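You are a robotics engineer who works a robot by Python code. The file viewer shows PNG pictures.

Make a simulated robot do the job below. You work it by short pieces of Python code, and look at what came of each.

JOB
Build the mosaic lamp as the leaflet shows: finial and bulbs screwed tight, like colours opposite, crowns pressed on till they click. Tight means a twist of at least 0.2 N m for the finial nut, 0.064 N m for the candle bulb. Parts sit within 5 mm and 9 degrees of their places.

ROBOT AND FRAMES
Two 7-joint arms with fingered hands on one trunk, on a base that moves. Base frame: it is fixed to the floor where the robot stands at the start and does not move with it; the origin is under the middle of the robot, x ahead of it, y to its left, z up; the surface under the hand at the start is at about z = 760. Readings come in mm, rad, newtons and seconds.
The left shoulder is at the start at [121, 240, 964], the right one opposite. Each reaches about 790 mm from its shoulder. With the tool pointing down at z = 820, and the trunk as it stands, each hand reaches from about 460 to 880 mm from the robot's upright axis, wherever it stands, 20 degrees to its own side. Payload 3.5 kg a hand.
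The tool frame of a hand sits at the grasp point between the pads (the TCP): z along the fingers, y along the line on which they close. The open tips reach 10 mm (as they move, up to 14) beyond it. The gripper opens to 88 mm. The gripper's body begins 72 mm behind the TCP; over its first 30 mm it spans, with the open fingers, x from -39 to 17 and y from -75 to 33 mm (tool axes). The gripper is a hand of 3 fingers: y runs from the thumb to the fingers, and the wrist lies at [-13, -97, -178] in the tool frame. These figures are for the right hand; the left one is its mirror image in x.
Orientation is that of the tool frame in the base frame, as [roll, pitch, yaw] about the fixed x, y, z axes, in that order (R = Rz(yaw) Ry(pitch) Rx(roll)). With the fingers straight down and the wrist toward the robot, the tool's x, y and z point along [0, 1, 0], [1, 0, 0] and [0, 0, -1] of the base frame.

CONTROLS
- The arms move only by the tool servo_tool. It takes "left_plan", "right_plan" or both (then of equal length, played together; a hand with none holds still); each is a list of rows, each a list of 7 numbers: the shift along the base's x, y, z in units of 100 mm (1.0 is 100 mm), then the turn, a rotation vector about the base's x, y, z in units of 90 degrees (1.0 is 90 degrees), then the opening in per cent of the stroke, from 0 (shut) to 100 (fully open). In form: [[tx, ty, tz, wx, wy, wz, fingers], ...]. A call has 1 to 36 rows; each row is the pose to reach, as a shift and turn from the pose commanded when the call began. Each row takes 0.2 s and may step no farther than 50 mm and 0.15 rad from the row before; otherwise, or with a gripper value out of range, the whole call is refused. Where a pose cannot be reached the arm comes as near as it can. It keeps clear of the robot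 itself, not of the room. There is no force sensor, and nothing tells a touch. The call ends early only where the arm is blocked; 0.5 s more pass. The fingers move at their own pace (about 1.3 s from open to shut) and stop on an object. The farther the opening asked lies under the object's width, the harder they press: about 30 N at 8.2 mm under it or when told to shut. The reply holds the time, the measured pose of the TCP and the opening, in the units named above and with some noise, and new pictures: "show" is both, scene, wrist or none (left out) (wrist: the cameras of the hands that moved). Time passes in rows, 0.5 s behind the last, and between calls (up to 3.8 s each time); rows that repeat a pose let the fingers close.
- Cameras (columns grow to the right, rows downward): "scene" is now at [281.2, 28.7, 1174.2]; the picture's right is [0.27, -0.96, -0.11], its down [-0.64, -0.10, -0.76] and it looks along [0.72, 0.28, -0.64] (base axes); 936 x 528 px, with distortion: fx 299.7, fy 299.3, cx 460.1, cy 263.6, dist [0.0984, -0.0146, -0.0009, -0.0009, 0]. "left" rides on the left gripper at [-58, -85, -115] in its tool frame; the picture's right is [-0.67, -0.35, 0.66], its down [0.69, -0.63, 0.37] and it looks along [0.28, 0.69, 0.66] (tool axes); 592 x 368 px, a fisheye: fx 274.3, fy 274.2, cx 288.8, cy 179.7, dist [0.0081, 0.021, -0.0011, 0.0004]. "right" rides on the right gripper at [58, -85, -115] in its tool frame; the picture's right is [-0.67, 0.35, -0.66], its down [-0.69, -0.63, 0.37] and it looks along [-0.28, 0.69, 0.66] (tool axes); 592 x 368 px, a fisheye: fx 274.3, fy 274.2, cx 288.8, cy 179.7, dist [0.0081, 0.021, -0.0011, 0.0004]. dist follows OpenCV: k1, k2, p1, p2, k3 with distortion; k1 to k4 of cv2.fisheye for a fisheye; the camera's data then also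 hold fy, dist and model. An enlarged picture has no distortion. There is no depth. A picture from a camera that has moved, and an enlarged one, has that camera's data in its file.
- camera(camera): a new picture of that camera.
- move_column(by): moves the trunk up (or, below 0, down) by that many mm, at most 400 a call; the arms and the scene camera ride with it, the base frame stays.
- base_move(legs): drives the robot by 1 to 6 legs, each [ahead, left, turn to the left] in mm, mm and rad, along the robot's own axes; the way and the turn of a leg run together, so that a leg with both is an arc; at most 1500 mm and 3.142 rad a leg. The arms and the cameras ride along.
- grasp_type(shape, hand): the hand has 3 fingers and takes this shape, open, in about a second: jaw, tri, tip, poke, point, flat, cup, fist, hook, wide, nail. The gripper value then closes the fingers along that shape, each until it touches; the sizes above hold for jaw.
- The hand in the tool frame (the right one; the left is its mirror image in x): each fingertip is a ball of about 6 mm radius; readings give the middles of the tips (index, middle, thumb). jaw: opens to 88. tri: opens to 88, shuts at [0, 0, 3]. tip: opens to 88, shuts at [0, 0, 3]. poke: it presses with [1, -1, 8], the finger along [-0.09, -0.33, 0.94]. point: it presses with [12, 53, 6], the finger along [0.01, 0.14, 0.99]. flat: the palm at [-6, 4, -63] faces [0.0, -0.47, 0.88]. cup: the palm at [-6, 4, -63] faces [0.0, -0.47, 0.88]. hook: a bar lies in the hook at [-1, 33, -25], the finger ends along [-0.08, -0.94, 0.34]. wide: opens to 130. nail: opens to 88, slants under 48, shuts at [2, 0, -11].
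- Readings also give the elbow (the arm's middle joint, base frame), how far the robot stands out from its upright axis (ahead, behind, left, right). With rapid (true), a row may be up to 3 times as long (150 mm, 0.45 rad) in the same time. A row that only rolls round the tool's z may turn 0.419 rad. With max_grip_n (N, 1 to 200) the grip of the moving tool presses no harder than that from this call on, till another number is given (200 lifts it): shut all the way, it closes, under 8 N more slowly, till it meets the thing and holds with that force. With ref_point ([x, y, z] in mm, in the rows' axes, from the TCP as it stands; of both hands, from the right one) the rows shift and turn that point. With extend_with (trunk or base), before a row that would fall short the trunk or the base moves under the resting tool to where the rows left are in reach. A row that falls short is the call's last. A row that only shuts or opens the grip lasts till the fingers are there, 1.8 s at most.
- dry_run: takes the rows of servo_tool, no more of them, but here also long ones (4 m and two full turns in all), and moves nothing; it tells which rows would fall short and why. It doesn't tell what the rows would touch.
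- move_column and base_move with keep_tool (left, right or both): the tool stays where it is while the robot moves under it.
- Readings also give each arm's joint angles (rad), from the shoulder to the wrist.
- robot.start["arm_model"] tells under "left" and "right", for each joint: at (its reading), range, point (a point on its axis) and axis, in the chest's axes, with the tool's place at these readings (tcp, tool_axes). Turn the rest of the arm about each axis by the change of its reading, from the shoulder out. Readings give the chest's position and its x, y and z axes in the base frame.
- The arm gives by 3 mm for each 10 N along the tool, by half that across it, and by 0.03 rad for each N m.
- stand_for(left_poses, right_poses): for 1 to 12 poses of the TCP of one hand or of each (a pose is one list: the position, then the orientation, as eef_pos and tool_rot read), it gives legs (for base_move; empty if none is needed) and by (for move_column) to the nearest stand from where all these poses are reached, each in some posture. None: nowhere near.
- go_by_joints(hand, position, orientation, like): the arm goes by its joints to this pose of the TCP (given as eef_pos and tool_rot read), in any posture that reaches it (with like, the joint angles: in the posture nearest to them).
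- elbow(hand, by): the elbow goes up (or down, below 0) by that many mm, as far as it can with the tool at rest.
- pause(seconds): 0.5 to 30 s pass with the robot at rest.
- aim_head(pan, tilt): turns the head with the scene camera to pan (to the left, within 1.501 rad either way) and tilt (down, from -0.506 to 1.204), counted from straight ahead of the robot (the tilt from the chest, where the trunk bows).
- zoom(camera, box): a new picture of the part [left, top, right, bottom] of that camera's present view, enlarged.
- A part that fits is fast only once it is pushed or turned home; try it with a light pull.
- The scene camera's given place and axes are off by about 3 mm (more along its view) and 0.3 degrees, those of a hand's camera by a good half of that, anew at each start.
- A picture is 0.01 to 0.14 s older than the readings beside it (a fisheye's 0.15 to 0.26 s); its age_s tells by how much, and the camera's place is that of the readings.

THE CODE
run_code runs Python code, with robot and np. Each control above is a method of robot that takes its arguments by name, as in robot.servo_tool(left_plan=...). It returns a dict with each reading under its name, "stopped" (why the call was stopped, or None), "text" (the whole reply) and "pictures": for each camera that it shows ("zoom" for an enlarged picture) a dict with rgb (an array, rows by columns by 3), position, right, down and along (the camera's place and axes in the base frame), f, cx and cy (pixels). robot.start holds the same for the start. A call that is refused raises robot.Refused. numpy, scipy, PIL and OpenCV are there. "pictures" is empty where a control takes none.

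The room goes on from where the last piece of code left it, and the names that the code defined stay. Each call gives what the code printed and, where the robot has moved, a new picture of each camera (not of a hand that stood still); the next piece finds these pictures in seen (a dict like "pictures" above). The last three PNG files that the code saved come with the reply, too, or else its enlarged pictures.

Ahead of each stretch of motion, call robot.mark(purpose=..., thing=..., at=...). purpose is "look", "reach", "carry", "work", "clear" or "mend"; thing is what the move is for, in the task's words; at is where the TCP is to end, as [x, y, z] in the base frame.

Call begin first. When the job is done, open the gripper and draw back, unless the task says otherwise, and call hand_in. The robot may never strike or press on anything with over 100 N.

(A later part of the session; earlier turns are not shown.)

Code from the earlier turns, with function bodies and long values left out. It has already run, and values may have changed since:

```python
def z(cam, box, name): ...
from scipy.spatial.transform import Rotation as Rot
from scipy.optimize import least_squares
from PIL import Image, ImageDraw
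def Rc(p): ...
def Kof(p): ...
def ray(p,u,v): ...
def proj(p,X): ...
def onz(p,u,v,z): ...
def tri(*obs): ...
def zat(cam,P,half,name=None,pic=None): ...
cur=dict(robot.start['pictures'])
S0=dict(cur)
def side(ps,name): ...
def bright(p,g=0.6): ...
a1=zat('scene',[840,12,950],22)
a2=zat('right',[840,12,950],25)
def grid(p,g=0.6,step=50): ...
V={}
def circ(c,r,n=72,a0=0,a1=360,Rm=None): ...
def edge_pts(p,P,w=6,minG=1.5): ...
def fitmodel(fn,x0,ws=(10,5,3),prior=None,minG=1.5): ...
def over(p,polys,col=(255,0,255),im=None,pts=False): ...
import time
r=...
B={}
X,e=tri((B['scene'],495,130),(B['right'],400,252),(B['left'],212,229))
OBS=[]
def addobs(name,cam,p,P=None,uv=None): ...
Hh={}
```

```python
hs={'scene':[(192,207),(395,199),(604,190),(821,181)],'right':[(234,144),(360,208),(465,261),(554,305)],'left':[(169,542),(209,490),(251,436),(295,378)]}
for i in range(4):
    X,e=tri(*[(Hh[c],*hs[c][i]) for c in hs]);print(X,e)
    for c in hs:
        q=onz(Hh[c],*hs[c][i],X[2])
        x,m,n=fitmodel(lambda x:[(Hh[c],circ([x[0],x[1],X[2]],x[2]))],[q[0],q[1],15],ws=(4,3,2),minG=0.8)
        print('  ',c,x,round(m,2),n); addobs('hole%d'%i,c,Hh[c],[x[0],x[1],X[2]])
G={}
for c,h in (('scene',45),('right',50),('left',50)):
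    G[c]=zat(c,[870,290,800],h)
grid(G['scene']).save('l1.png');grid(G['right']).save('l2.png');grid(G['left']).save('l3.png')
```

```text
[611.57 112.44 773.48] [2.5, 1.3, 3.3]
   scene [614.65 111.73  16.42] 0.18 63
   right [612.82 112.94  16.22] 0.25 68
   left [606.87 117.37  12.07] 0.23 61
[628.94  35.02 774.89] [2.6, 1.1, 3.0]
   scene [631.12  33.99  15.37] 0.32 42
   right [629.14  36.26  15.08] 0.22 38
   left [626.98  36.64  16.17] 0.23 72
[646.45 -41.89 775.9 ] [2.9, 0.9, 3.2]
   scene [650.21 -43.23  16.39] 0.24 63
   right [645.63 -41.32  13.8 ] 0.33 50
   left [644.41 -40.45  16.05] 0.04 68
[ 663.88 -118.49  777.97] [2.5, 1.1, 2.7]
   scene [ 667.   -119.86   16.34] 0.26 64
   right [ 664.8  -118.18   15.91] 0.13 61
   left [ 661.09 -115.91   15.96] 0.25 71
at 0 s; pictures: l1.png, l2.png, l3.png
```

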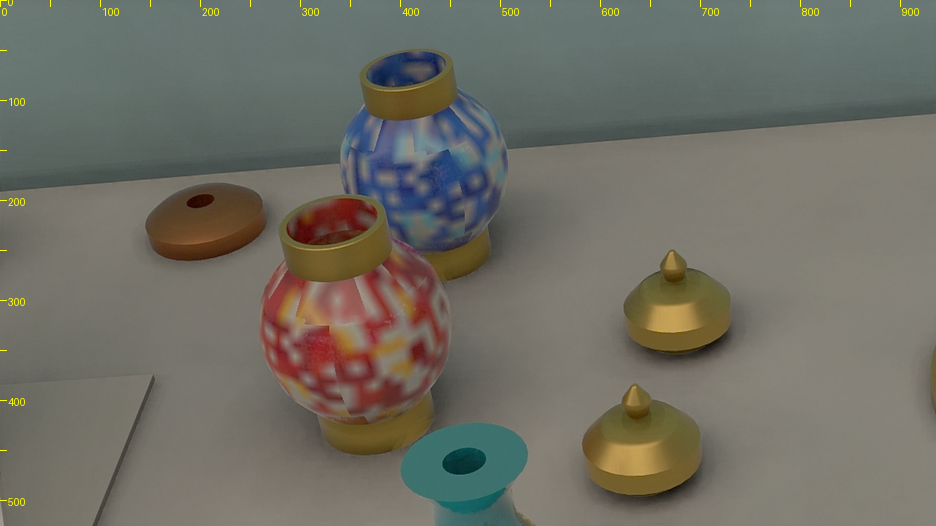

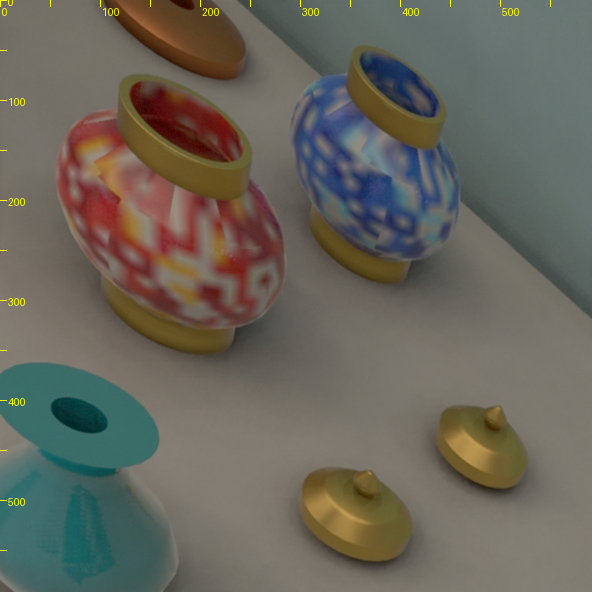

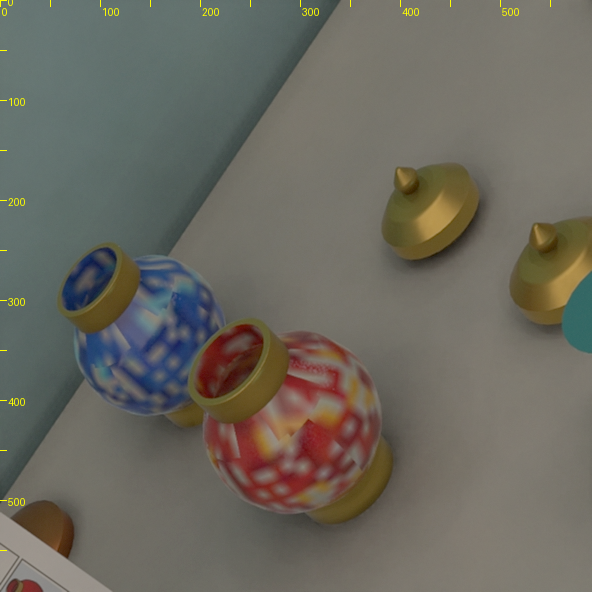

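```python
OBS=[o for o in OBS if not o[0].startswith('hole')]
for i in range(4):
    for c in hs: addobs('hole%d'%i,c,Hh[c],uv=hs[c][i])
for n,d in {'crB':{'scene':(672,251),'right':(499,406),'left':(398,168)},'crA':{'scene':(635,385),'right':(370,471),'left':(535,224)},
  'blueF':{'scene':(407,70),'right':(398,84),'left':(90,282)},'redF':{'scene':(333,222),'right':(186,121),'left':(229,361)}}.items():
    for c in d: addobs(n,c,G[c],uv=d[c])
for n,d in {'c1':{'scene':(96,161),'right':(198,79),'left':(131,563)},'c2':{'scene':(897,124),'left':(287,356)},'c3':{'scene':(114,362),'right':(58,217),'left':(225,569)}}.items():
    for c in d: addobs(n,c,Hh[c],uv=d[c])
addobs('tip','scene',a1,uv=(485,125));addobs('tip','right',a2,uv=(390,231));addobs('tip','left',Hh['left'],uv=(55,343))
CAMS=['scene','left','right']
CAL={c:np.zeros(6) for c in CAMS}
def corr(p,cam,cal=None):
    x=CAL[cam] if cal is None else cal
    q=dict(p);R0=Rc(p);R1=R0@Rot.from_rotvec(x[3:]).as_matrix()
    q['position']=np.array(p['position'],float)+R0@x[:3];q['right'],q['down'],q['along']=R1.T
    return q
def BA(OBS,extra=None,verbose=True):
    names=sorted({o[0] for o in OBS})
    P0=np.array([tri(*[(o[2],*o[3]) for o in OBS if o[0]==n])[0] for n in names])
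    sig={'scene':np.array([2,2,3.5]+[.004]*3),'left':np.array([1.2,1.2,2]+[.0025]*3),'right':np.array([1.2,1.2,2]+[.0025]*3)}
    rays=[Rc(o[2]).T@ray(o[2],*o[3])[1] for o in OBS]
    def res(x):
        cal={c:x[6*i:6*i+6]*sig[c] for i,c in enumerate(CAMS)};P=dict(zip(names,x[18:].reshape(-1,3)));o=[x[:18]]
        for (n,c,p,uv),d in zip(OBS,rays):
            q=corr(p,c,cal[c]);v=Rc(q).T@(P[n]-q['position']);o.append(np.cross(v,d)/0.35)
        if extra: o.append(extra(P))
        return np.concatenate(o)
    s=least_squares(res,np.r_[np.zeros(18),P0.ravel()],loss='soft_l1',f_scale=2)
    cal={c:s.x[6*i:6*i+6]*sig[c] for i,c in enumerate(CAMS)};P=dict(zip(names,s.x[18:].reshape(-1,3)))
    if verbose:
        for c in CAMS: print(c,cal[c][:3],np.degrees(cal[c][3:]))
        rr=np.linalg.norm(s.fun[18:18+3*len(OBS)].reshape(-1,3),axis=1)*.35
        for n in names: print(n,P[n],[round(float(r),1) for r,o in zip(rr,OBS) if o[0]==n])
    return cal,P
def ex(P):
    h=np.array([P[k][2] for k in('hole0','hole1','hole2','hole3','c1','c2')])
    return np.r_[(h-h.mean())/.4,(P['crA'][2]-P['crB'][2])/.4,(P['redF'][2]-P['blueF'][2])/.4,(P['tip']-P['basetop'])[:2]/.4]
CAL,PT=BA(OBS,ex)
```

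```text
scene [-1.15  3.26 -1.82] [ 0.11 -0.21  0.31]
left [-0.05 -0.84  3.02] [ 0.08 -0.04  0.  ]
right [ 0.39 -0.12 -2.27] [-0.01 -0.18 -0.15]
basetop [867.49  13.66 797.1 ] [0.5, 0.4, 0.4]
blueF [933.43 334.85 854.27] [0.5, 0.1, 0.6]
c1 [627.36 158.61 773.64] [0.4, 0.7, 1.2]
c2 [ 700.94 -150.02  773.91] [0.1, 0.1]
c3 [525.76 124.47 785.8 ] [0.3, 0.2, 0.1]
crA [786.21 199.2  803.86] [0.4, 0.1, 0.4]
crB [879.83 207.9  803.91] [0.4, 0.2, 0.3]
hole0 [609.93 114.4  773.91] [0.2, 0.2, 0.2]
hole1 [628.05  36.86 773.98] [0.3, 0.3, 0.1]
hole2 [646.21 -40.52 773.94] [0.3, 0.2, 0.2]
hole3 [ 664.88 -118.25  774.19] [0.2, 0.3, 0.6]
redF [806.76 317.54 854.47] [0.2, 0.3, 0.3]
tip [867.32  13.51 957.69] [0.6, 0.2, 1.1]
vasetop [675.37 220.22 851.3 ] [0.3, 0.3, 0.5]
at 0 s; pictures: none, as the robot has not moved
```

```python
def Z(cam,P,half):
    p=zat(cam,P,half,pic=corr(cur[cam],cam)); q=corr(p,cam);q['raw']={k:v for k,v in p.items() if k!='rgb'};q['cam']=cam;return q
A={}
A['scene']=Z('scene',[470,510,800],45);A['left']=Z('left',[460,560,800],60);A['right']=Z('right',[470,510,800],40)
grid(A['scene']).save('l1.png');grid(A['left']).save('l2.png');grid(A['right']).save('l3.png')
```

```text
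Traceback (most recent call last):
  File "code14", line 5, in <module>
    A['scene']=Z('scene',[470,510,800],45);A['left']=Z('left',[460,560,800],60);A['right']=Z('right',[470,510,800],40)
                                                                                           ~^^^^^^^^^^^^^^^^^^^^^^^^^^
  File "code14", line 3, in Z
    p=zat(cam,P,half,pic=corr(cur[cam],cam)); q=corr(p,cam);q['raw']={k:v for k,v in p.items() if k!='rgb'};q['cam']=cam;return q
  File "code5", line 41, in zat
    p=robot.zoom(camera=cam,box=box)['pictures']['zoom']
      ~~~~~~~~~~^^^^^^^^^^^^^^^^^^^^
Refused: -64 is not a number from 0 to 592
at 0 s; pictures: 037_zoom.png, 038_zoom.png
```

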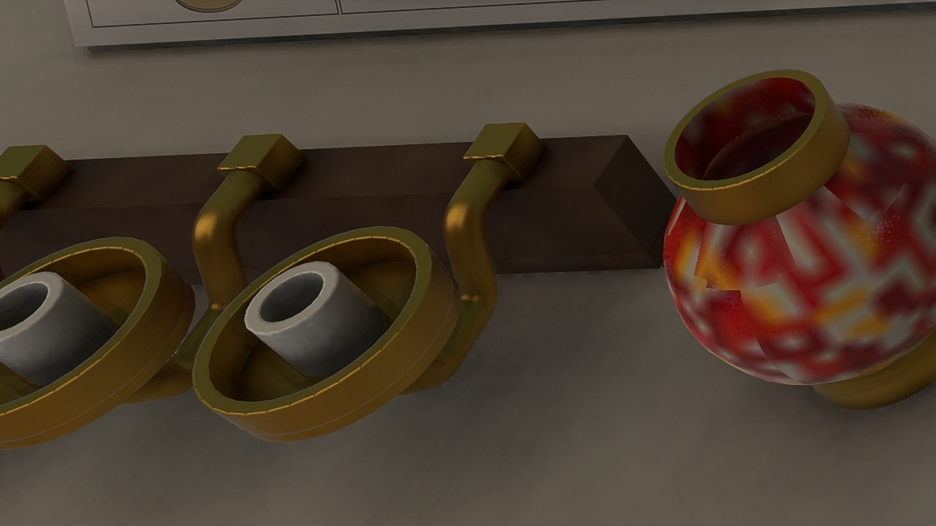

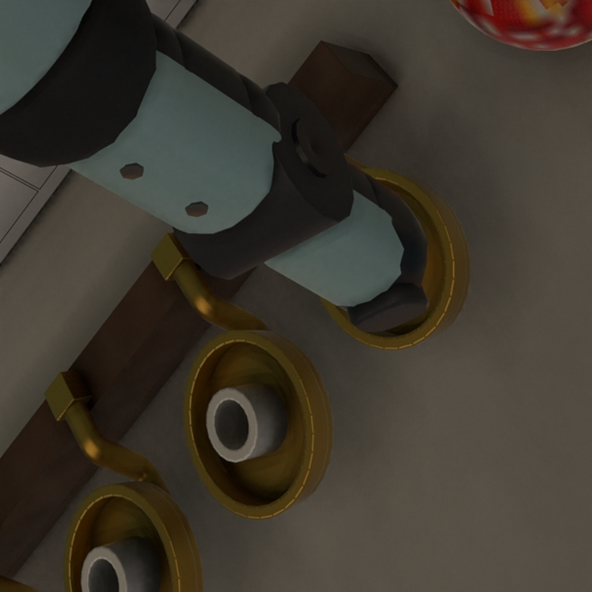

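```python
s,l=A['scene'],A['left']
print('cup2 socket',tri((s,15,305),(l,230,425)))
print('blk2',tri((s,250,152),(l,168,257)))
for nm,a,b in [('sock',(15,305),(230,425))]: pass
A2=Z('scene',[420,620,800],40)
grid(A2).save('l1.png');grid(s).save('l2.png');grid(l).save('l3.png')
```

```text
cup2 socket (array([417.15, 582.03, 834.49]), [0.6, 0.6])
blk2 (array([485.  , 596.11, 814.21]), [0.5, 0.5])
at 0 s; pictures: l1.png, l2.png, l3.png
```

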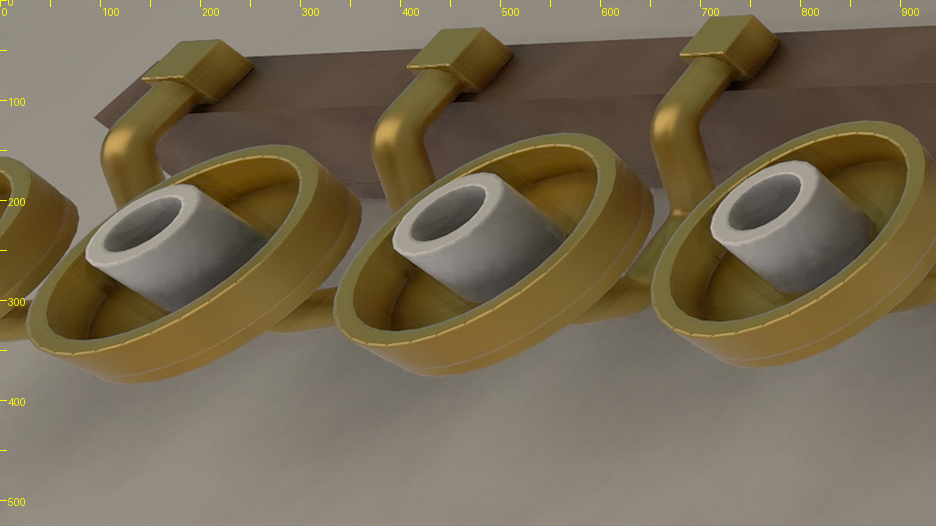

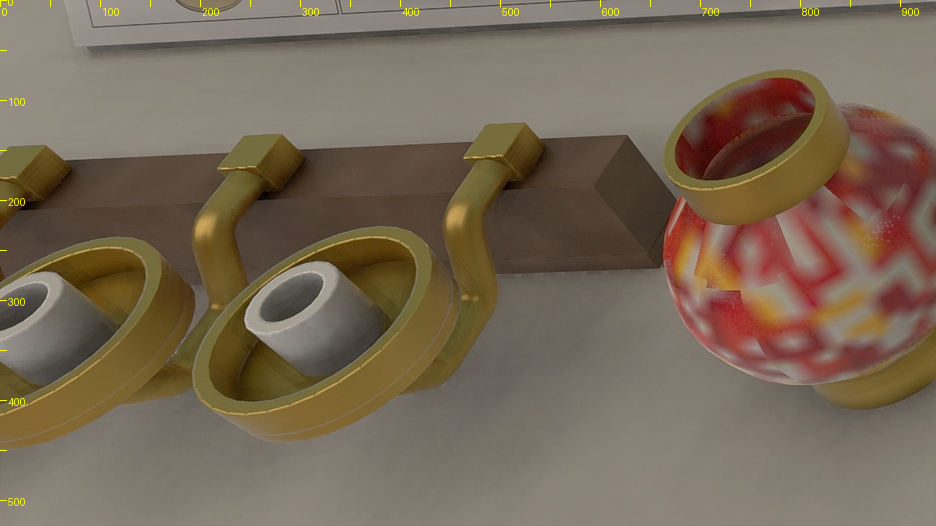

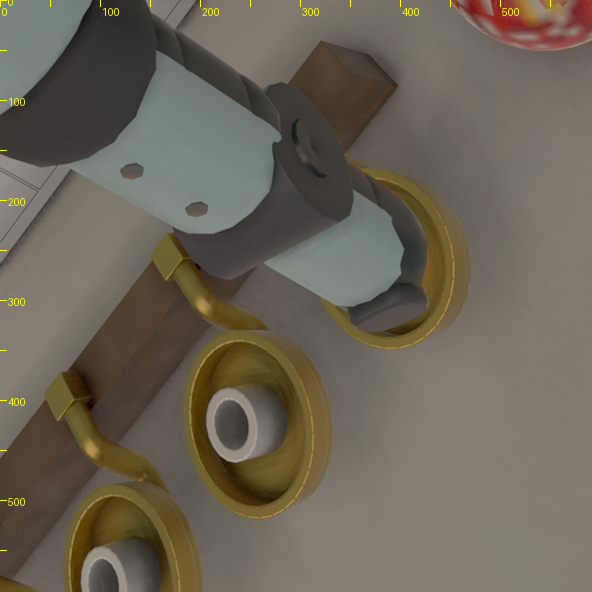

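```python
def cupm(x,pics):
    o=[]
    for p in pics:
        o+=[(p,circ([x[0],x[1],x[2]],x[3])),(p,circ([x[0],x[1],x[2]],x[4])),(p,circ([x[0],x[1],x[5]],x[6])),(p,circ([x[0],x[1],x[5]],x[7]))]
    return o
x,m,n=fitmodel(lambda x:cupm(x,[A2,l])[0:2]+cupm(x,[A2,l])[4:6],[417,582,834.5,11,7.5,824,31,28],ws=(8,4,3));print(x,m,n)
q=tri((A2,790,229),(l,250,423));print(q)
x[5]=q[0][2]
x,m,n=fitmodel(lambda x:cupm(x,[A2,l]),x,ws=(10,5,3));print(x,m,n)
over(A2,[P for p,P in cupm(x,[A2])]).save('l1.png');over(l,[P for p,P in cupm(x,[l])]).save('l2.png')
for a,b in [((218,168),(170,280)),((262,167),(185,258)),((282,135),(172,234)),((243,136),(152,258))]: print(tri((s,*a),(l,*b)))
print('rack',tri((s,627,135),(l,322,41)),tri((s,595,187),(l,345,80)),tri((s,660,266),(l,397,86)))
```

```text
[416.32 582.1  834.16  10.97   7.42 824.    31.    28.  ] 0.6455931536926537 175
(array([457.81, 639.86, 729.25]), [20.3, 20.3])
[416.32 582.08 834.18  11.     7.41 730.54  29.29  26.55] 0.7189714913462 207
(array([476.71, 597.95, 815.94]), [0.3, 0.3])
(array([481.82, 589.99, 811.77]), [0.1, 0.1])
(array([491.05, 588.79, 816.07]), [0.2, 0.2])
(array([488.84, 603.29, 815.1 ]), [0.1, 0.1])
rack (array([520.95, 492.68, 801.89]), [0.4, 0.4]) (array([505.12, 494.88, 795.49]), [0.0, 0.0]) (array([503.02, 489.32, 761.78]), [0.3, 0.3])
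at 0 s; pictures: l1.png, l2.png
```

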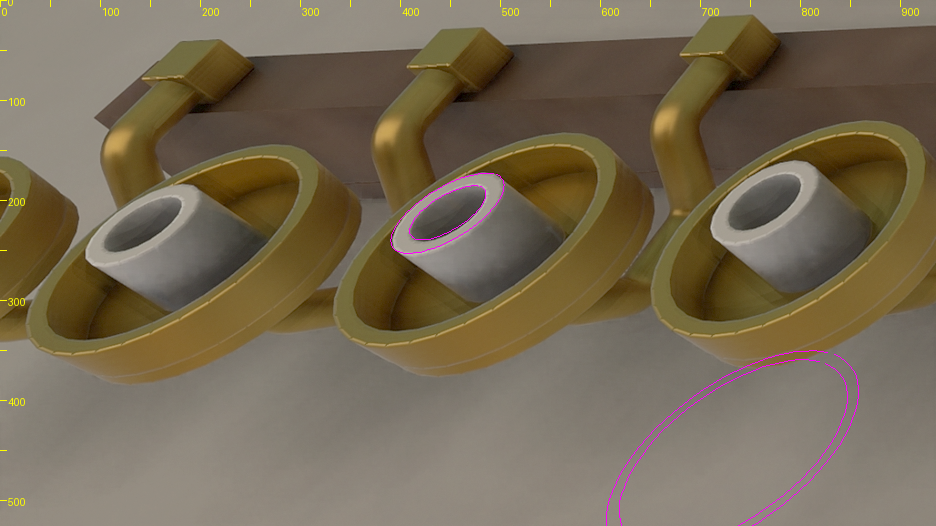

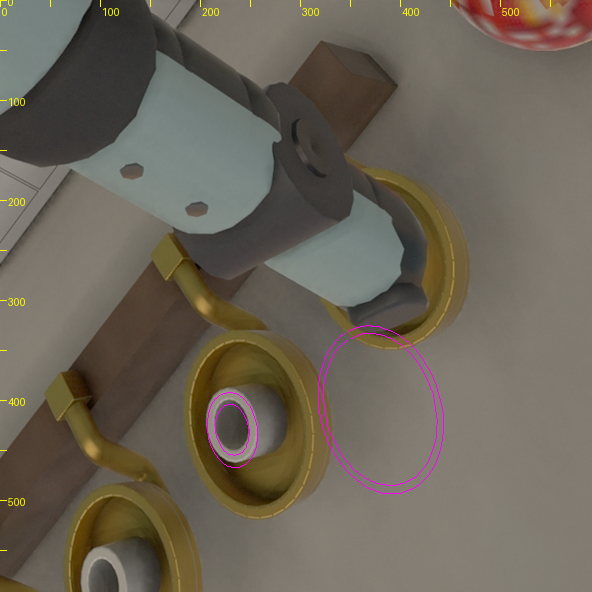

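```python
def cupm(x,pics):
    # x: cx,cy,cz(socket top), dz rim, r_so,r_si,r_co,r_ci, tiltx,tilty
    Rm=Rot.from_rotvec([x[8],x[9],0]).as_matrix();c=np.array(x[:3]);o=[]
    for p in pics:
        c2=c+Rm@[0,0,-x[3]]
        o+=[(p,circ(c,x[4],Rm=Rm)),(p,circ(c,x[5],Rm=Rm)),(p,circ(c2,x[6],Rm=Rm)),(p,circ(c2,x[7],Rm=Rm))]
    return o
q=tri((A2,476,239),(l,250,424));print(q)
x,m,n=fitmodel(lambda x:cupm(x,[A2,l]),[417.2,581.5,834.3,834.3-q[0][2],11,7.4,30,27,0,0],ws=(8,5,3));print(x,np.degrees(x[8:]),m,n)
over(A2,[P for p,P in cupm(x,[A2])]).save('l1.png');over(l,[P for p,P in cupm(x,[l])]).save('l2.png')
```

```text
(array([415.8 , 579.7 , 826.08]), [0.6, 0.6])
[417.43 581.24 834.65   9.24  11.05   7.28  30.35  26.81   0.01   0.05] [0.73 3.06] 0.606020700043414 368
at 0 s; pictures: l1.png, l2.png
```

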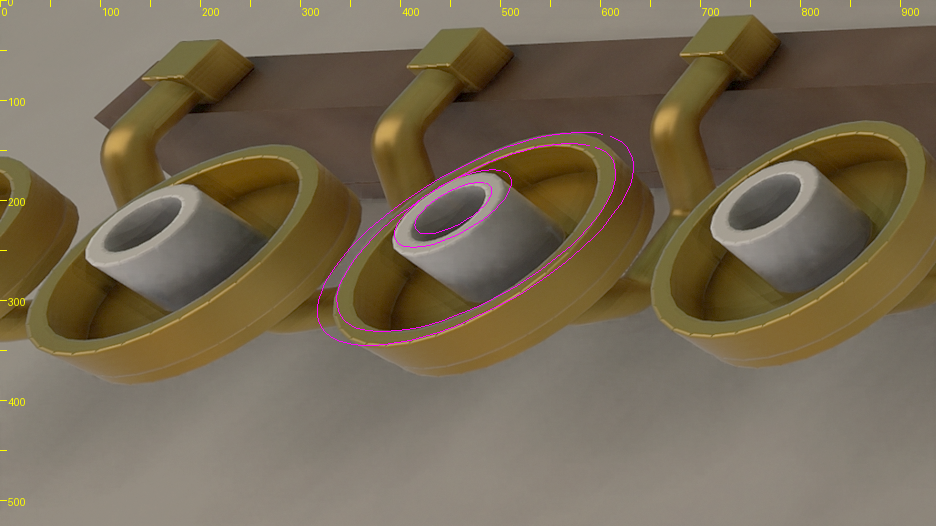

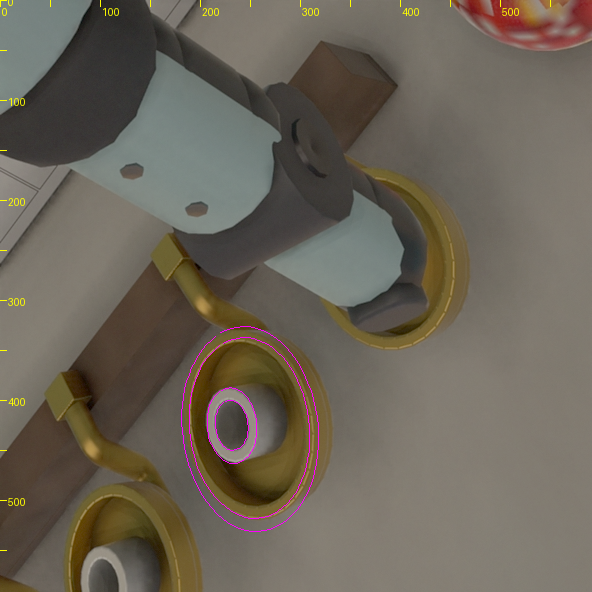

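```python
p1=corr(robot.zoom(camera='left',box=[440,180,592,368])['pictures']['zoom'],'left')
p2=corr(robot.zoom(camera='right',box=[0,230,150,368])['pictures']['zoom'],'right')
p3=corr(robot.zoom(camera='scene',box=[0,380,936,528])['pictures']['zoom'],'scene')
grid(p1).save('l1.png');grid(p2).save('l2.png');grid(p3).save('l3.png')
```

```text
at 0 s; pictures: l1.png, l2.png, l3.png
```

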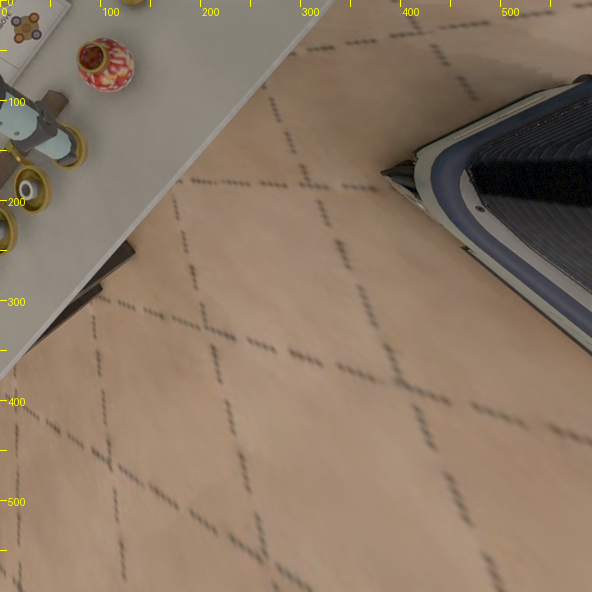

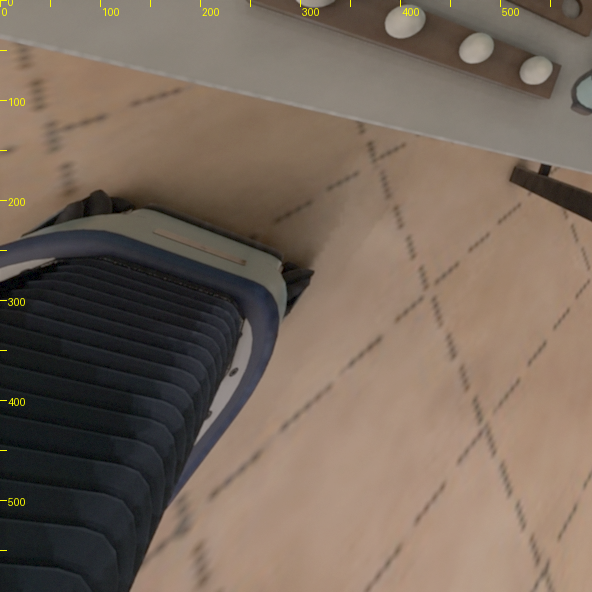

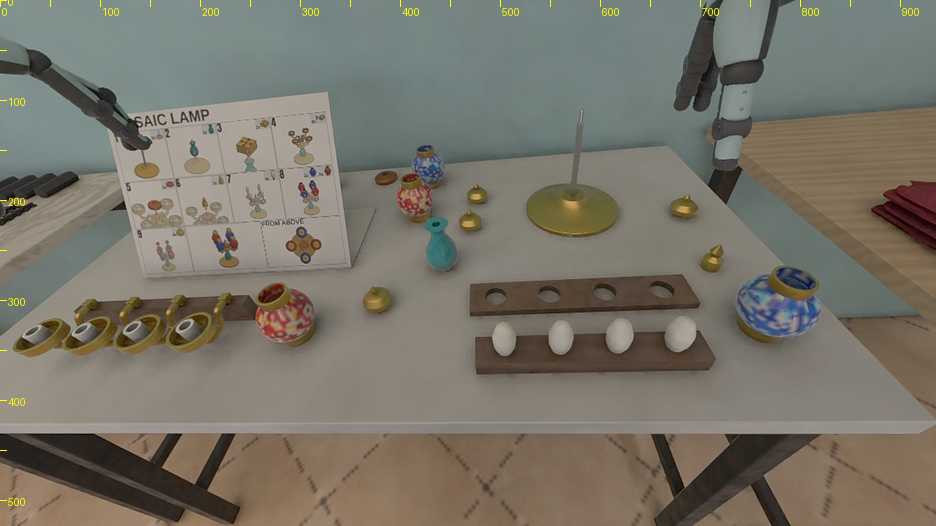

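```python
print('wheel',tri((p1,382,174),(p2,100,190)), onz(p2,313,271,60))
print('corner',tri((p1,468,172),(p2,62,262)), )
for uv in [(245,320),(200,440),(150,545),(128,591)]: 
    o,d=ray(p2,*uv);print(uv,[o+d*(y-o[1])/d[1] for y in(-80,-120)])
print('legs',[onz(p3,*uv,0) for uv in [(238,515),(183,515),(657,520),(780,525)]])
print('edge',[onz(p3,*uv,763.5) for uv in [(0,421),(468,421),(930,419),(668,146),(345,173)]])
AM=robot.start['arm_model']
def fk(side,q,full=False):
    m=AM[side];Rt=np.eye(3);t=np.zeros(3);pts=[];axs=[]
    for i in range(7):
        a=np.array(m['axis'][i]);a=a/np.linalg.norm(a);p=np.array(m['point'][i])
        pts.append(Rt@p+t);axs.append(Rt@a)
        Ri=Rot.from_rotvec(a*(q[i]-m['at'][i])).as_matrix()
        t=t+Rt@(p-Ri@p);Rt=Rt@Ri
    P=Rt@np.array(m['tcp'])+t;Ro=Rt@Rot.from_matrix(np.array(m['tool_axes']).T).as_matrix()
    return (P,Ro,np.array(pts),np.array(axs)) if full else (P,Ro)
def ik(side,P,Ro,q0,it=60,marg=0.08):
    rg=np.array(AM[side]['range']);q=np.clip(np.array(q0,float),rg[:,0]+marg,rg[:,1]-marg)
    for k in range(it):
        p,r,pts,axs=fk(side,q,True)
        e=np.r_[(P-p)/200,Rot.from_matrix(Ro@r.T).as_rotvec()]
        if np.linalg.norm(e)<2e-3: return q,True
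        J=np.vstack([np.cross(axs,p-pts).T/200,axs.T])
        free=np.ones(7)
        for _ in range(3):
            Jf=J*free;dq=Jf.T@np.linalg.solve(Jf@Jf.T+0.003*np.eye(6),e)
            bad=((q+dq<rg[:,0]+marg)|(q+dq>rg[:,1]-marg))&(free>0)
            if not bad.any():break
            free[bad]=0
        dq*=min(1,0.4/np.abs(dq).max());q=np.clip(q+dq,rg[:,0]+marg,rg[:,1]-marg)
    return q,False
def Rdown(yaw,tilt=0):
    """yaw deg: heading of tool y (thumb->fingers), 0=+x. tilt: about tool x"""
    return Rot.from_euler('z',yaw,degrees=True).as_matrix()@np.array([[0,1,0],[1,0,0],[0,0,-1.]])@Rot.from_euler('x',tilt,degrees=True).as_matrix()
st=dict(robot.start)
Cp=np.array(st['chest position']);Ca=np.array(st['chest axes']).T
p,r=fk('right',st['right_joint angles']);print(Cp+Ca@p,st['right_eef_pos'])
print(robot.stand_for(right_poses=[[867,13,1050,np.pi,0,np.pi/2+a] for a in (-.5,0,.5,1,1.5)])['text'])
```

```text
wheel (array([214.64, 187.1 ,  42.65]), [1.2, 1.2]) [ 220.35 -183.56   60.  ]
corner (array([190.15, 113.73, 218.38]), [0.6, 0.6])
(245, 320) [array([290.01, -80.  , 568.44]), array([ 198.23, -120.  ,  248.24])]
(200, 440) [array([307.15, -80.  , 774.54]), array([ 224.35, -120.  ,  562.43])]
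(150, 545) [array([305.54, -80.  , 836.12]), array([ 221.89, -120.  ,  656.3 ])]
(128, 591) [array([304.98, -80.  , 854.79]), array([ 221.04, -120.  ,  684.76])]
legs [array([304.08, 855.77,   0.  ]), array([ 260.1, 1025.2,    0. ]), array([ 587.65, -277.33,    0.  ]), array([ 651.15, -559.72,    0.  ])]
edge [array([283.76, 732.19, 763.5 ]), array([429.23, 111.13, 763.5 ]), array([ 537.63, -343.24,  763.5 ]), array([1156.39, -201.26,  763.5 ]), array([968.77, 597.06, 763.5 ])]
[ 545.84  -63.57 1066.49] [549.9, -60.9, 1061.9]
legs: [[300.0, 0.0, 0.0], [0.0, 0.0, 0.262]]
by: 0.0
at 0 s; pictures: scene
```

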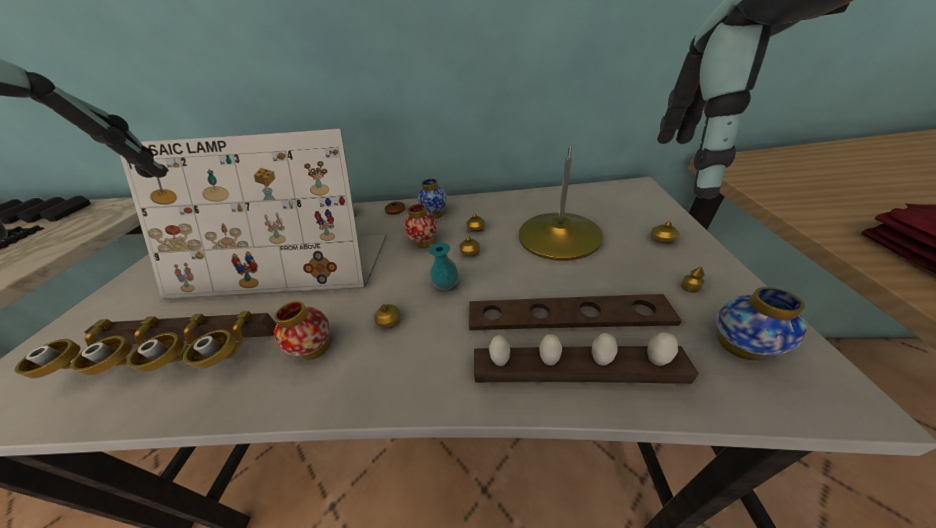

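```python
p4=corr(robot.zoom(camera='scene',box=[630,0,900,210])['pictures']['zoom'],'scene')
def tool(st,side):
    return np.array(st[side+'_eef_pos'],float),Rot.from_euler('xyz',st[side+'_tool_rot']).as_matrix()
P,Rt=tool(st,'right')
over(p4,[[P+Rt@np.array(f)] for f in st['right_fingertips']]+[[P]]).save('l1.png')
p5=corr(robot.zoom(camera='left',box=[500,0,592,368])['pictures']['zoom'],'left')
grid(p5).save('l2.png')
p6=corr(robot.zoom(camera='right',box=[200,100,420,340])['pictures']['zoom'],'right')
over(p6,[[P+Rt@np.array(f)] for f in st['right_fingertips']]+[[P]]).save('l3.png')
```

```text
at 0 s; pictures: l1.png, l2.png, l3.png
```

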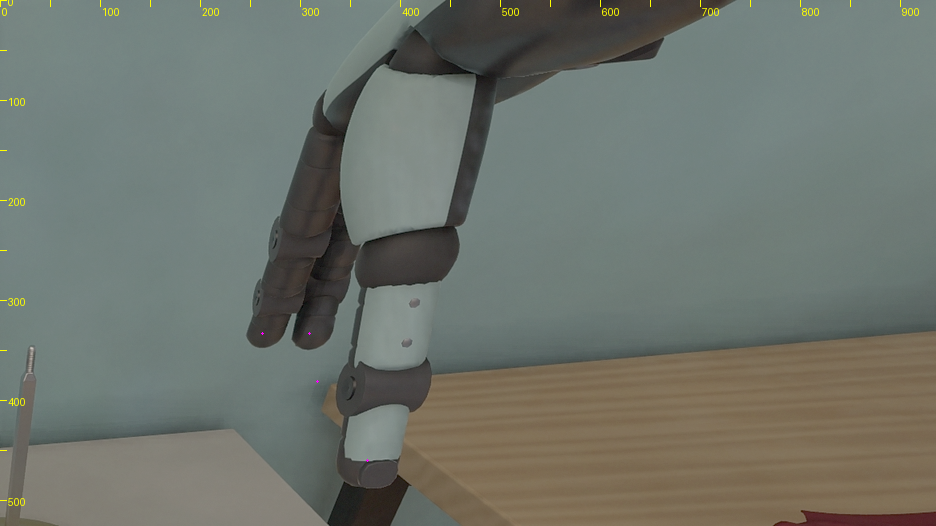

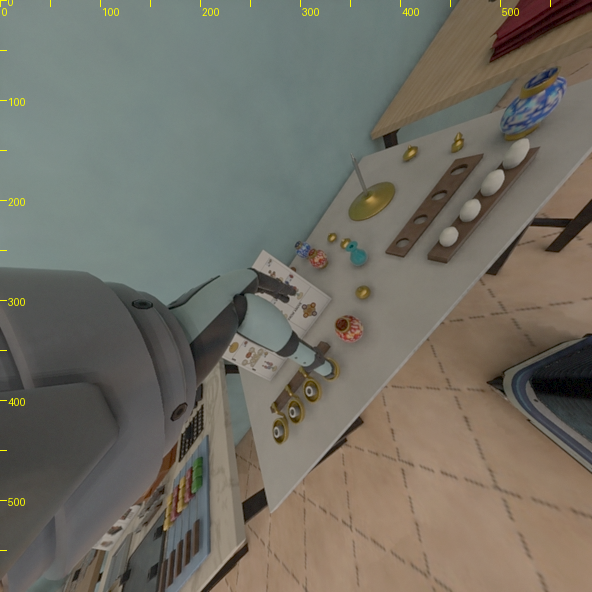

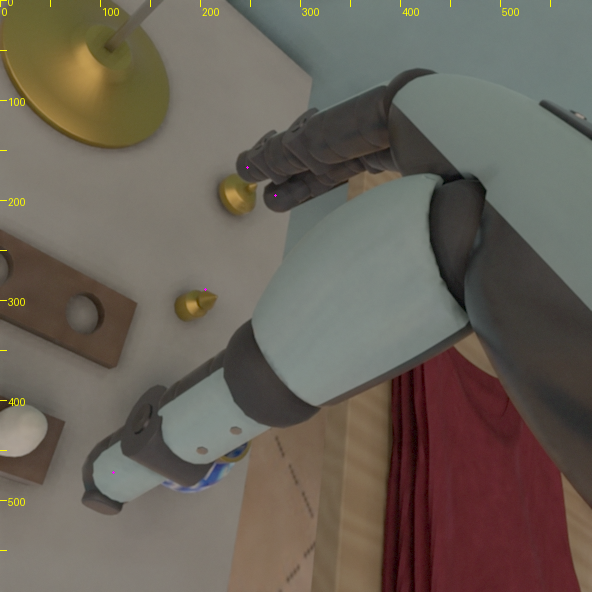

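```python
TH=np.radians(13.28);Ea=np.array([np.cos(TH),np.sin(TH),0]);Eb=np.array([-np.sin(TH),np.cos(TH),0])
def ab(P): return np.array([np.dot(P,Ea),np.dot(P,Eb),P[2]])
def xy(a,b,z): return a*Ea+b*Eb+np.array([0,0,z])
Cp0=np.array([87.9,1.1,979.]);Ca0=Rot.from_euler('y',0.381).as_matrix()
rng=np.random.default_rng(0)
def reach_rel(side,Pr,Rr,q0=None,n=6,Cp=Cp0,Ca=Ca0):
    rg=np.array(AM[side]['range'])
    seeds=([q0] if q0 is not None else [])+[AM[side]['at']]+[rng.uniform(rg[:,0],rg[:,1]) for _ in range(n)]
    for s in seeds:
        q,ok=ik(side,Ca.T@(Pr-Cp),Ca.T@Rr,s,it=40)
        if ok: return q
    return None
def yawmap(side,Pr,tilt=0,**k):
    s='';q=None
    for y in range(-180,180,15):
        q2=reach_rel(side,np.array(Pr,float),Rdown(y,tilt),q,n=4,**k);s+='#' if q2 is not None else '.';q=q2 if q2 is not None else q
    return s
_,_,pts,_=fk('right',[0,0,0,0,0,0,0],True);print(pts)
print('                      -180  -90   0     90')
for side,y in (('right',-190),('right',-50),('right',100),('left',-50),('left',-190)):
  for x in (500,580,660,740):
    print(side.ljust(5),x,str(y).rjust(5),'z=990',yawmap(side,[x,y,990]))
```

```text
[[  35.7  -174.1    -0.1 ]
 [  35.78 -241.51   -0.1 ]
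 [  36.11 -241.39  -90.44]
 [  65.91 -241.19 -301.05]
 [  37.35 -241.1  -392.63]
 [  38.16 -240.9  -586.98]
 [  38.33 -240.83 -642.01]]
                      -180  -90   0     90
code19:31: RuntimeWarning: divide by zero encountered in scalar divide
  dq*=min(1,0.4/np.abs(dq).max());q=np.clip(q+dq,rg[:,0]+marg,rg[:,1]-marg)
right 500  -190 z=990 .#############.#########
right 580  -190 z=990 ...################..##.
right 660  -190 z=990 .....#########.#####....
right 740  -190 z=990 ........#####.###.......
right 500   -50 z=990 ################..##...#
right 580   -50 z=990 .....##########.#######.
right 660   -50 z=990 .......#######.#####....
right 740   -50 z=990 ..........######........
right 500   100 z=990 ......################.#
right 580   100 z=990 ........#######..####...
right 660   100 z=990 ..........########......
right 740   100 z=990 ........................
left  500   -50 z=990 ################.###....
left  580   -50 z=990 ...###############......
left  660   -50 z=990 .......#########........
left  740   -50 z=990 ..........#.............
left  500  -190 z=990 ...#############........
left  580  -190 z=990 ........######..........
left  660  -190 z=990 ........................
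left  740  -190 z=990 ........................
at 0 s; pictures: none, as the robot has not moved
```

```python
LOG=[]
def upd(r):
    global st
    if 'right_eef_pos' in r:
        st={k:v for k,v in r.items() if k!='pictures'};LOG.append(st)
    for k,p in r.get('pictures',{}).items():
        if k!='zoom': cur[k]=p
    if r.get('stopped'): print('STOPPED:',r['stopped'])
    return r
robot.mark(purpose='look',thing='gap between the trunk and the table',at=st['right_eef_pos'])
r=upd(robot.aim_head(pan=0.0,tilt=0.85));print(r['text'])
```

```text
time: 1.4
left_eef_pos: [414.8, 378.4, 1085.4]
left_tool_rot: [-3.14, 0.0, 1.57]
left_grip_width: 87.6
left_shape: jaw
left_fingertips: [[-4.7, 49.2, 2.4], [9.1, 49.5, 3.1], [-0.2, -50.0, 1.2]]
left_joint angles: [0.155, 1.829, 1.201, 1.906, 2.642, -2.299, 1.45]
left_elbow: [169.4, 524.3, 1056.6]
right_eef_pos: [549.9, -61.3, 1062.0]
right_tool_rot: [-3.139, 0.002, 1.571]
right_grip_width: 87.5
right_shape: jaw
right_fingertips: [[5.3, 49.6, 3.0], [-9.0, 50.3, 3.3], [-0.9, -49.6, 0.8]]
right_joint angles: [2.552, 1.026, -1.417, 1.731, -2.124, 1.894, -2.487]
right_elbow: [355.0, -338.7, 1176.2]
trunk travel left (down, up): [-75.0, 380.0]
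robot x, y, heading: [-2.2, -0.8, 0.003]
stands out: [614.0, 244.0, 591.0, 398.0]
chest position: [85.7, 0.3, 979.0]
chest axes: [[0.9283, -0.0004, -0.3719], [0.0, 1.0, -0.0011], [0.3719, 0.001, 0.9283]]
head pan, tilt: [0.002, 0.85]
at 1 s; pictures: scene
```

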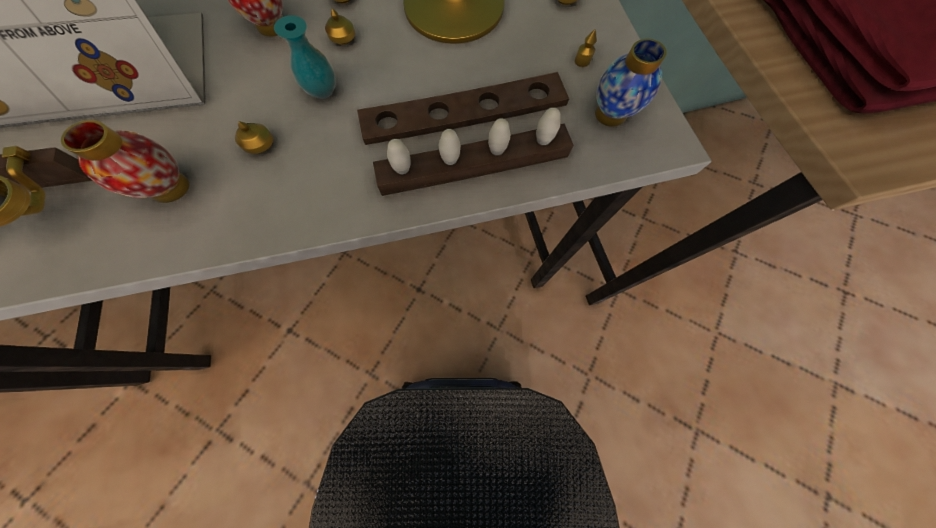

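```python
S1=corr(cur['scene'],'scene');print(S1['position'],S1['along'])
for uv in [(462,379),(462,389),(400,391),(365,402),(555,398)]:
    print(uv,[onz(S1,*uv,z) for z in (950,763,735,200)])
print('edge',[ab(onz(S1,*uv,763.5)) for uv in [(100,285),(462,212),(709,161)]])
print('legs',[ab(onz(S1,*uv,0)) for uv in [(537,286),(590,303),(210,361),(150,377)]])
print('chk',[onz(S1,*uv,773.9) for uv in [(387,121),(438,111),(489,101),(539,91)]])
p7=corr(robot.zoom(camera='right',box=[0,300,100,368])['pictures']['zoom'],'right');grid(p7,0.4).save('l1.png')
p8=corr(robot.zoom(camera='scene',box=[330,340,600,460])['pictures']['zoom'],'scene');grid(p8,0.4).save('l2.png')
```

```text
[ 250.52    2.55 1136.73] [ 0.34  0.   -0.94]
(462, 379) [array([246.5 ,   2.34, 950.  ]), array([242.48,   2.14, 763.  ]), array([241.88,   2.11, 735.  ]), array([230.38,   1.53, 200.  ])]
(462, 389) [array([241.33,   2.37, 950.  ]), array([232.12,   2.18, 763.  ]), array([230.74,   2.16, 735.  ]), array([204.4 ,   1.63, 200.  ])]
(400, 391) [array([240.62,  37.4 , 950.  ]), array([230.71,  72.3 , 763.  ]), array([229.23,  77.52, 735.  ]), array([200.88, 177.37, 200.  ])]
(365, 402) [array([235.5 ,  56.25, 950.  ]), array([220.46, 110.04, 763.  ]), array([218.21, 118.09, 735.  ]), array([175.19, 271.96, 200.  ])]
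(555, 398) [array([237.2 , -49.43, 950.  ]), array([ 223.87, -101.47,  763.  ]), array([ 221.87, -109.27,  735.  ]), array([ 183.73, -258.18,  200.  ])]
edge [array([446.94, 335.65, 763.5 ]), array([ 448.41, -104.6 ,  763.5 ]), array([ 440.93, -458.49,  763.5 ])]
legs [array([ 479.39, -413.28,    0.  ]), array([ 371.11, -583.71,    0.  ]), array([493.87, 771.33,   0.  ]), array([490.12, 945.96,   0.  ])]
chk [array([607.68, 113.14, 773.9 ]), array([627.09,  37.04, 773.9 ]), array([645.51, -41.19, 773.9 ]), array([ 662.73, -118.75,  773.9 ])]
at 1 s; pictures: l1.png, l2.png
```

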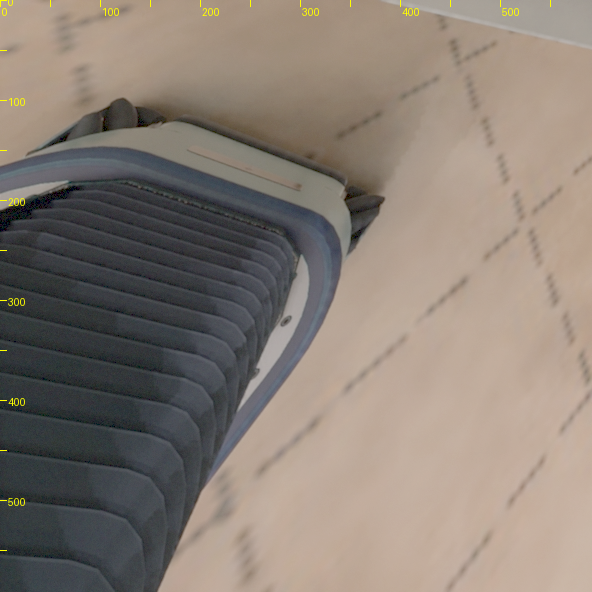

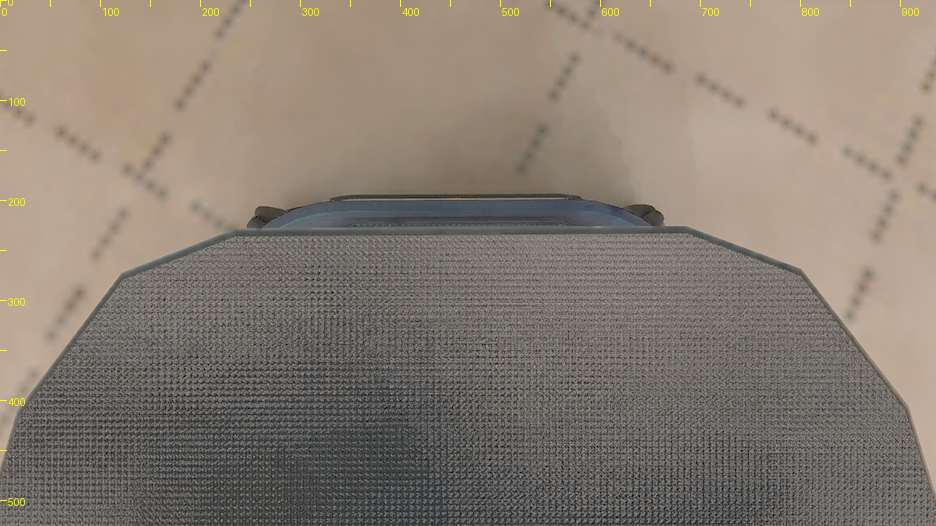

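```python
Sc,Lc,Rcam=[corr(S0[c],c) for c in('scene','left','right')]
TZ=763.5
for n,a,b in [('top right',(340,129),(226,93)),('bot right',(362,287),(358,186)),('bot left',(162,298),(244,329))]:
    X,e=tri((Sc,*a),(Lc,*b));print(n,X,ab(X),e)
print('foot',ab(onz(Sc,385,235,TZ+2)))
print('hub corner',onz(Sc,356,207,TZ),ab(onz(Sc,356,207,TZ)))
Gs=corr(G['scene'],'scene');Gr=corr(G['right'],'right')
X,e=tri((Gs,200,201),(Gr,180,0));print('washer',X,ab(X),e, onz(Gs,200,201,779))
r=robot.zoom(camera='right',box=[70,0,150,40])['pictures']['zoom'];Wr=corr(r,'right');grid(Wr).save('l1.png')
F1=Z('scene',[723,-188,790],30);grid(F1).save('l2.png')
F2=Z('right',[723,-188,790],20);grid(F2).save('l3.png')
```

```text
top right [ 784.51  421.37 1025.35] [ 860.32  229.89 1025.35] [0.3, 0.3]
bot right [635.67 387.62 768.09] [707.71 231.24 768.09] [0.7, 0.7]
bot left [539.25 780.09 774.57] [704.02 635.36 774.57] [2.3, 2.3]
foot [895.67 230.16 765.5 ]
hub corner [947.28 590.34 763.5 ] [1057.55  356.96  763.5 ]
washer [953.48 465.77 773.64] [1034.98  234.29  773.64] [1.1, 1.1] [945.92 461.5  779.  ]
at 1 s; pictures: l1.png, l2.png, l3.png
```

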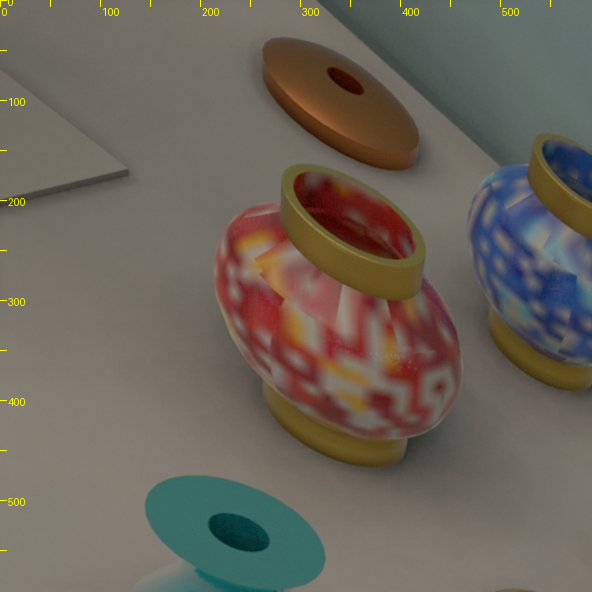

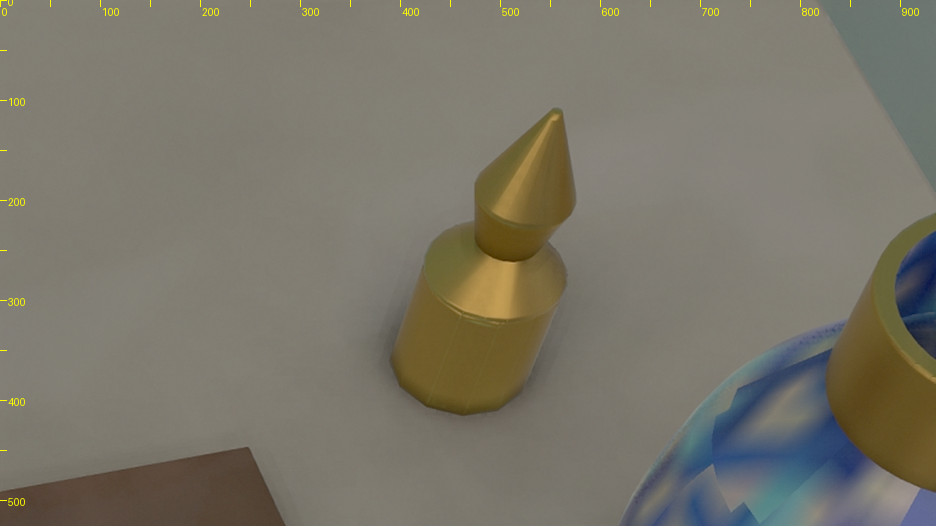

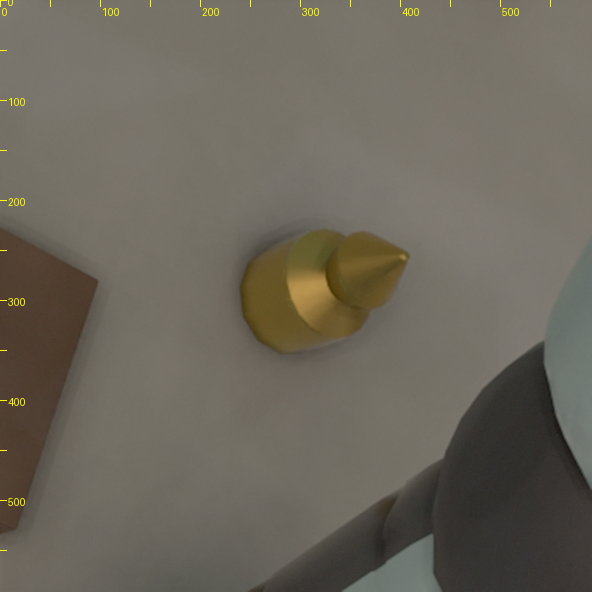

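```python
A1=corr(a1,'scene');A2r=corr(a2,'right')
ROD=np.array([867.4,13.6])
def sq(c,h,yaw):
    t=np.radians(yaw+45+90*np.arange(5));return np.array(c)+np.c_[h*2**.5*np.cos(t),h*2**.5*np.sin(t),0*t]
def f(x):
    c=sq([x[0],x[1],x[2]],x[3],x[4]);c2=sq([x[0],x[1],x[6]],x[5],x[4])
    return np.r_[(proj(A1,c[[1,2,0]])-[(445,282),(503,279),(433,262)]).ravel(),(proj(A2r,c[[1,2]])-[(301,301),(333,333)]).ravel(),(proj(A1,c2[[1,2]])-[(459,250),(490,247)]).ravel(),(x[:2]-ROD)*3]
s_=least_squares(f,[867.4,13.6,930,4.5,13,3,936]);print(s_.x,s_.fun)
for uv in [(485,125),(474,243)]:
    o,d=ray(A1,*uv);print(o+d*(s_.x[0]-o[0])/d[0])
o1,d1=ray(A1,462,185);o2,d2=ray(A1,497,188);print('thread dia',np.linalg.norm((o1+d1*(867-o1[0])/d1[0])-(o2+d2*(867-o2[0])/d2[0])))
im=bright(a1).crop((400,100,560,300)).resize((640,800),Image.LANCZOS);im.save('l1.png')
def prof(p,c,uvs):
    """radius & height of silhouette points of a body of revolution with axis at c"""
    out=[]
    for uv in uvs:
        o,d=ray(p,*uv);t=np.dot(np.array(c[:2])-o[:2],d[:2])/np.dot(d[:2],d[:2]);X=o+t*d;out.append((np.linalg.norm(X[:2]-c[:2]),X[2]))
    return np.array(out)
Vs=corr(V['scene'],'scene');VASE=np.array([675.4,220.2])
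def rev(c,pr): return [circ([c[0],c[1],z],r) for r,z in pr]
over(Vs,rev(VASE,[(20,851.3),(11.5,838),(12,830),(21,812),(27,795),(25,780),(15,764)])).save('l2.png')
```

```text
[867.9   13.56 935.48   4.38  14.11   2.34 939.7 ] [ 1.59  0.7   0.86 -1.94  0.6  -0.43 -4.04 -0.39 -1.91 -1.49  0.74  0.09  0.42  0.04  1.5  -0.12]
[867.9   13.54 958.16]
[867.9   13.18 939.71]
thread dia 5.2379143891125
at 1 s; pictures: l1.png, l2.png
```

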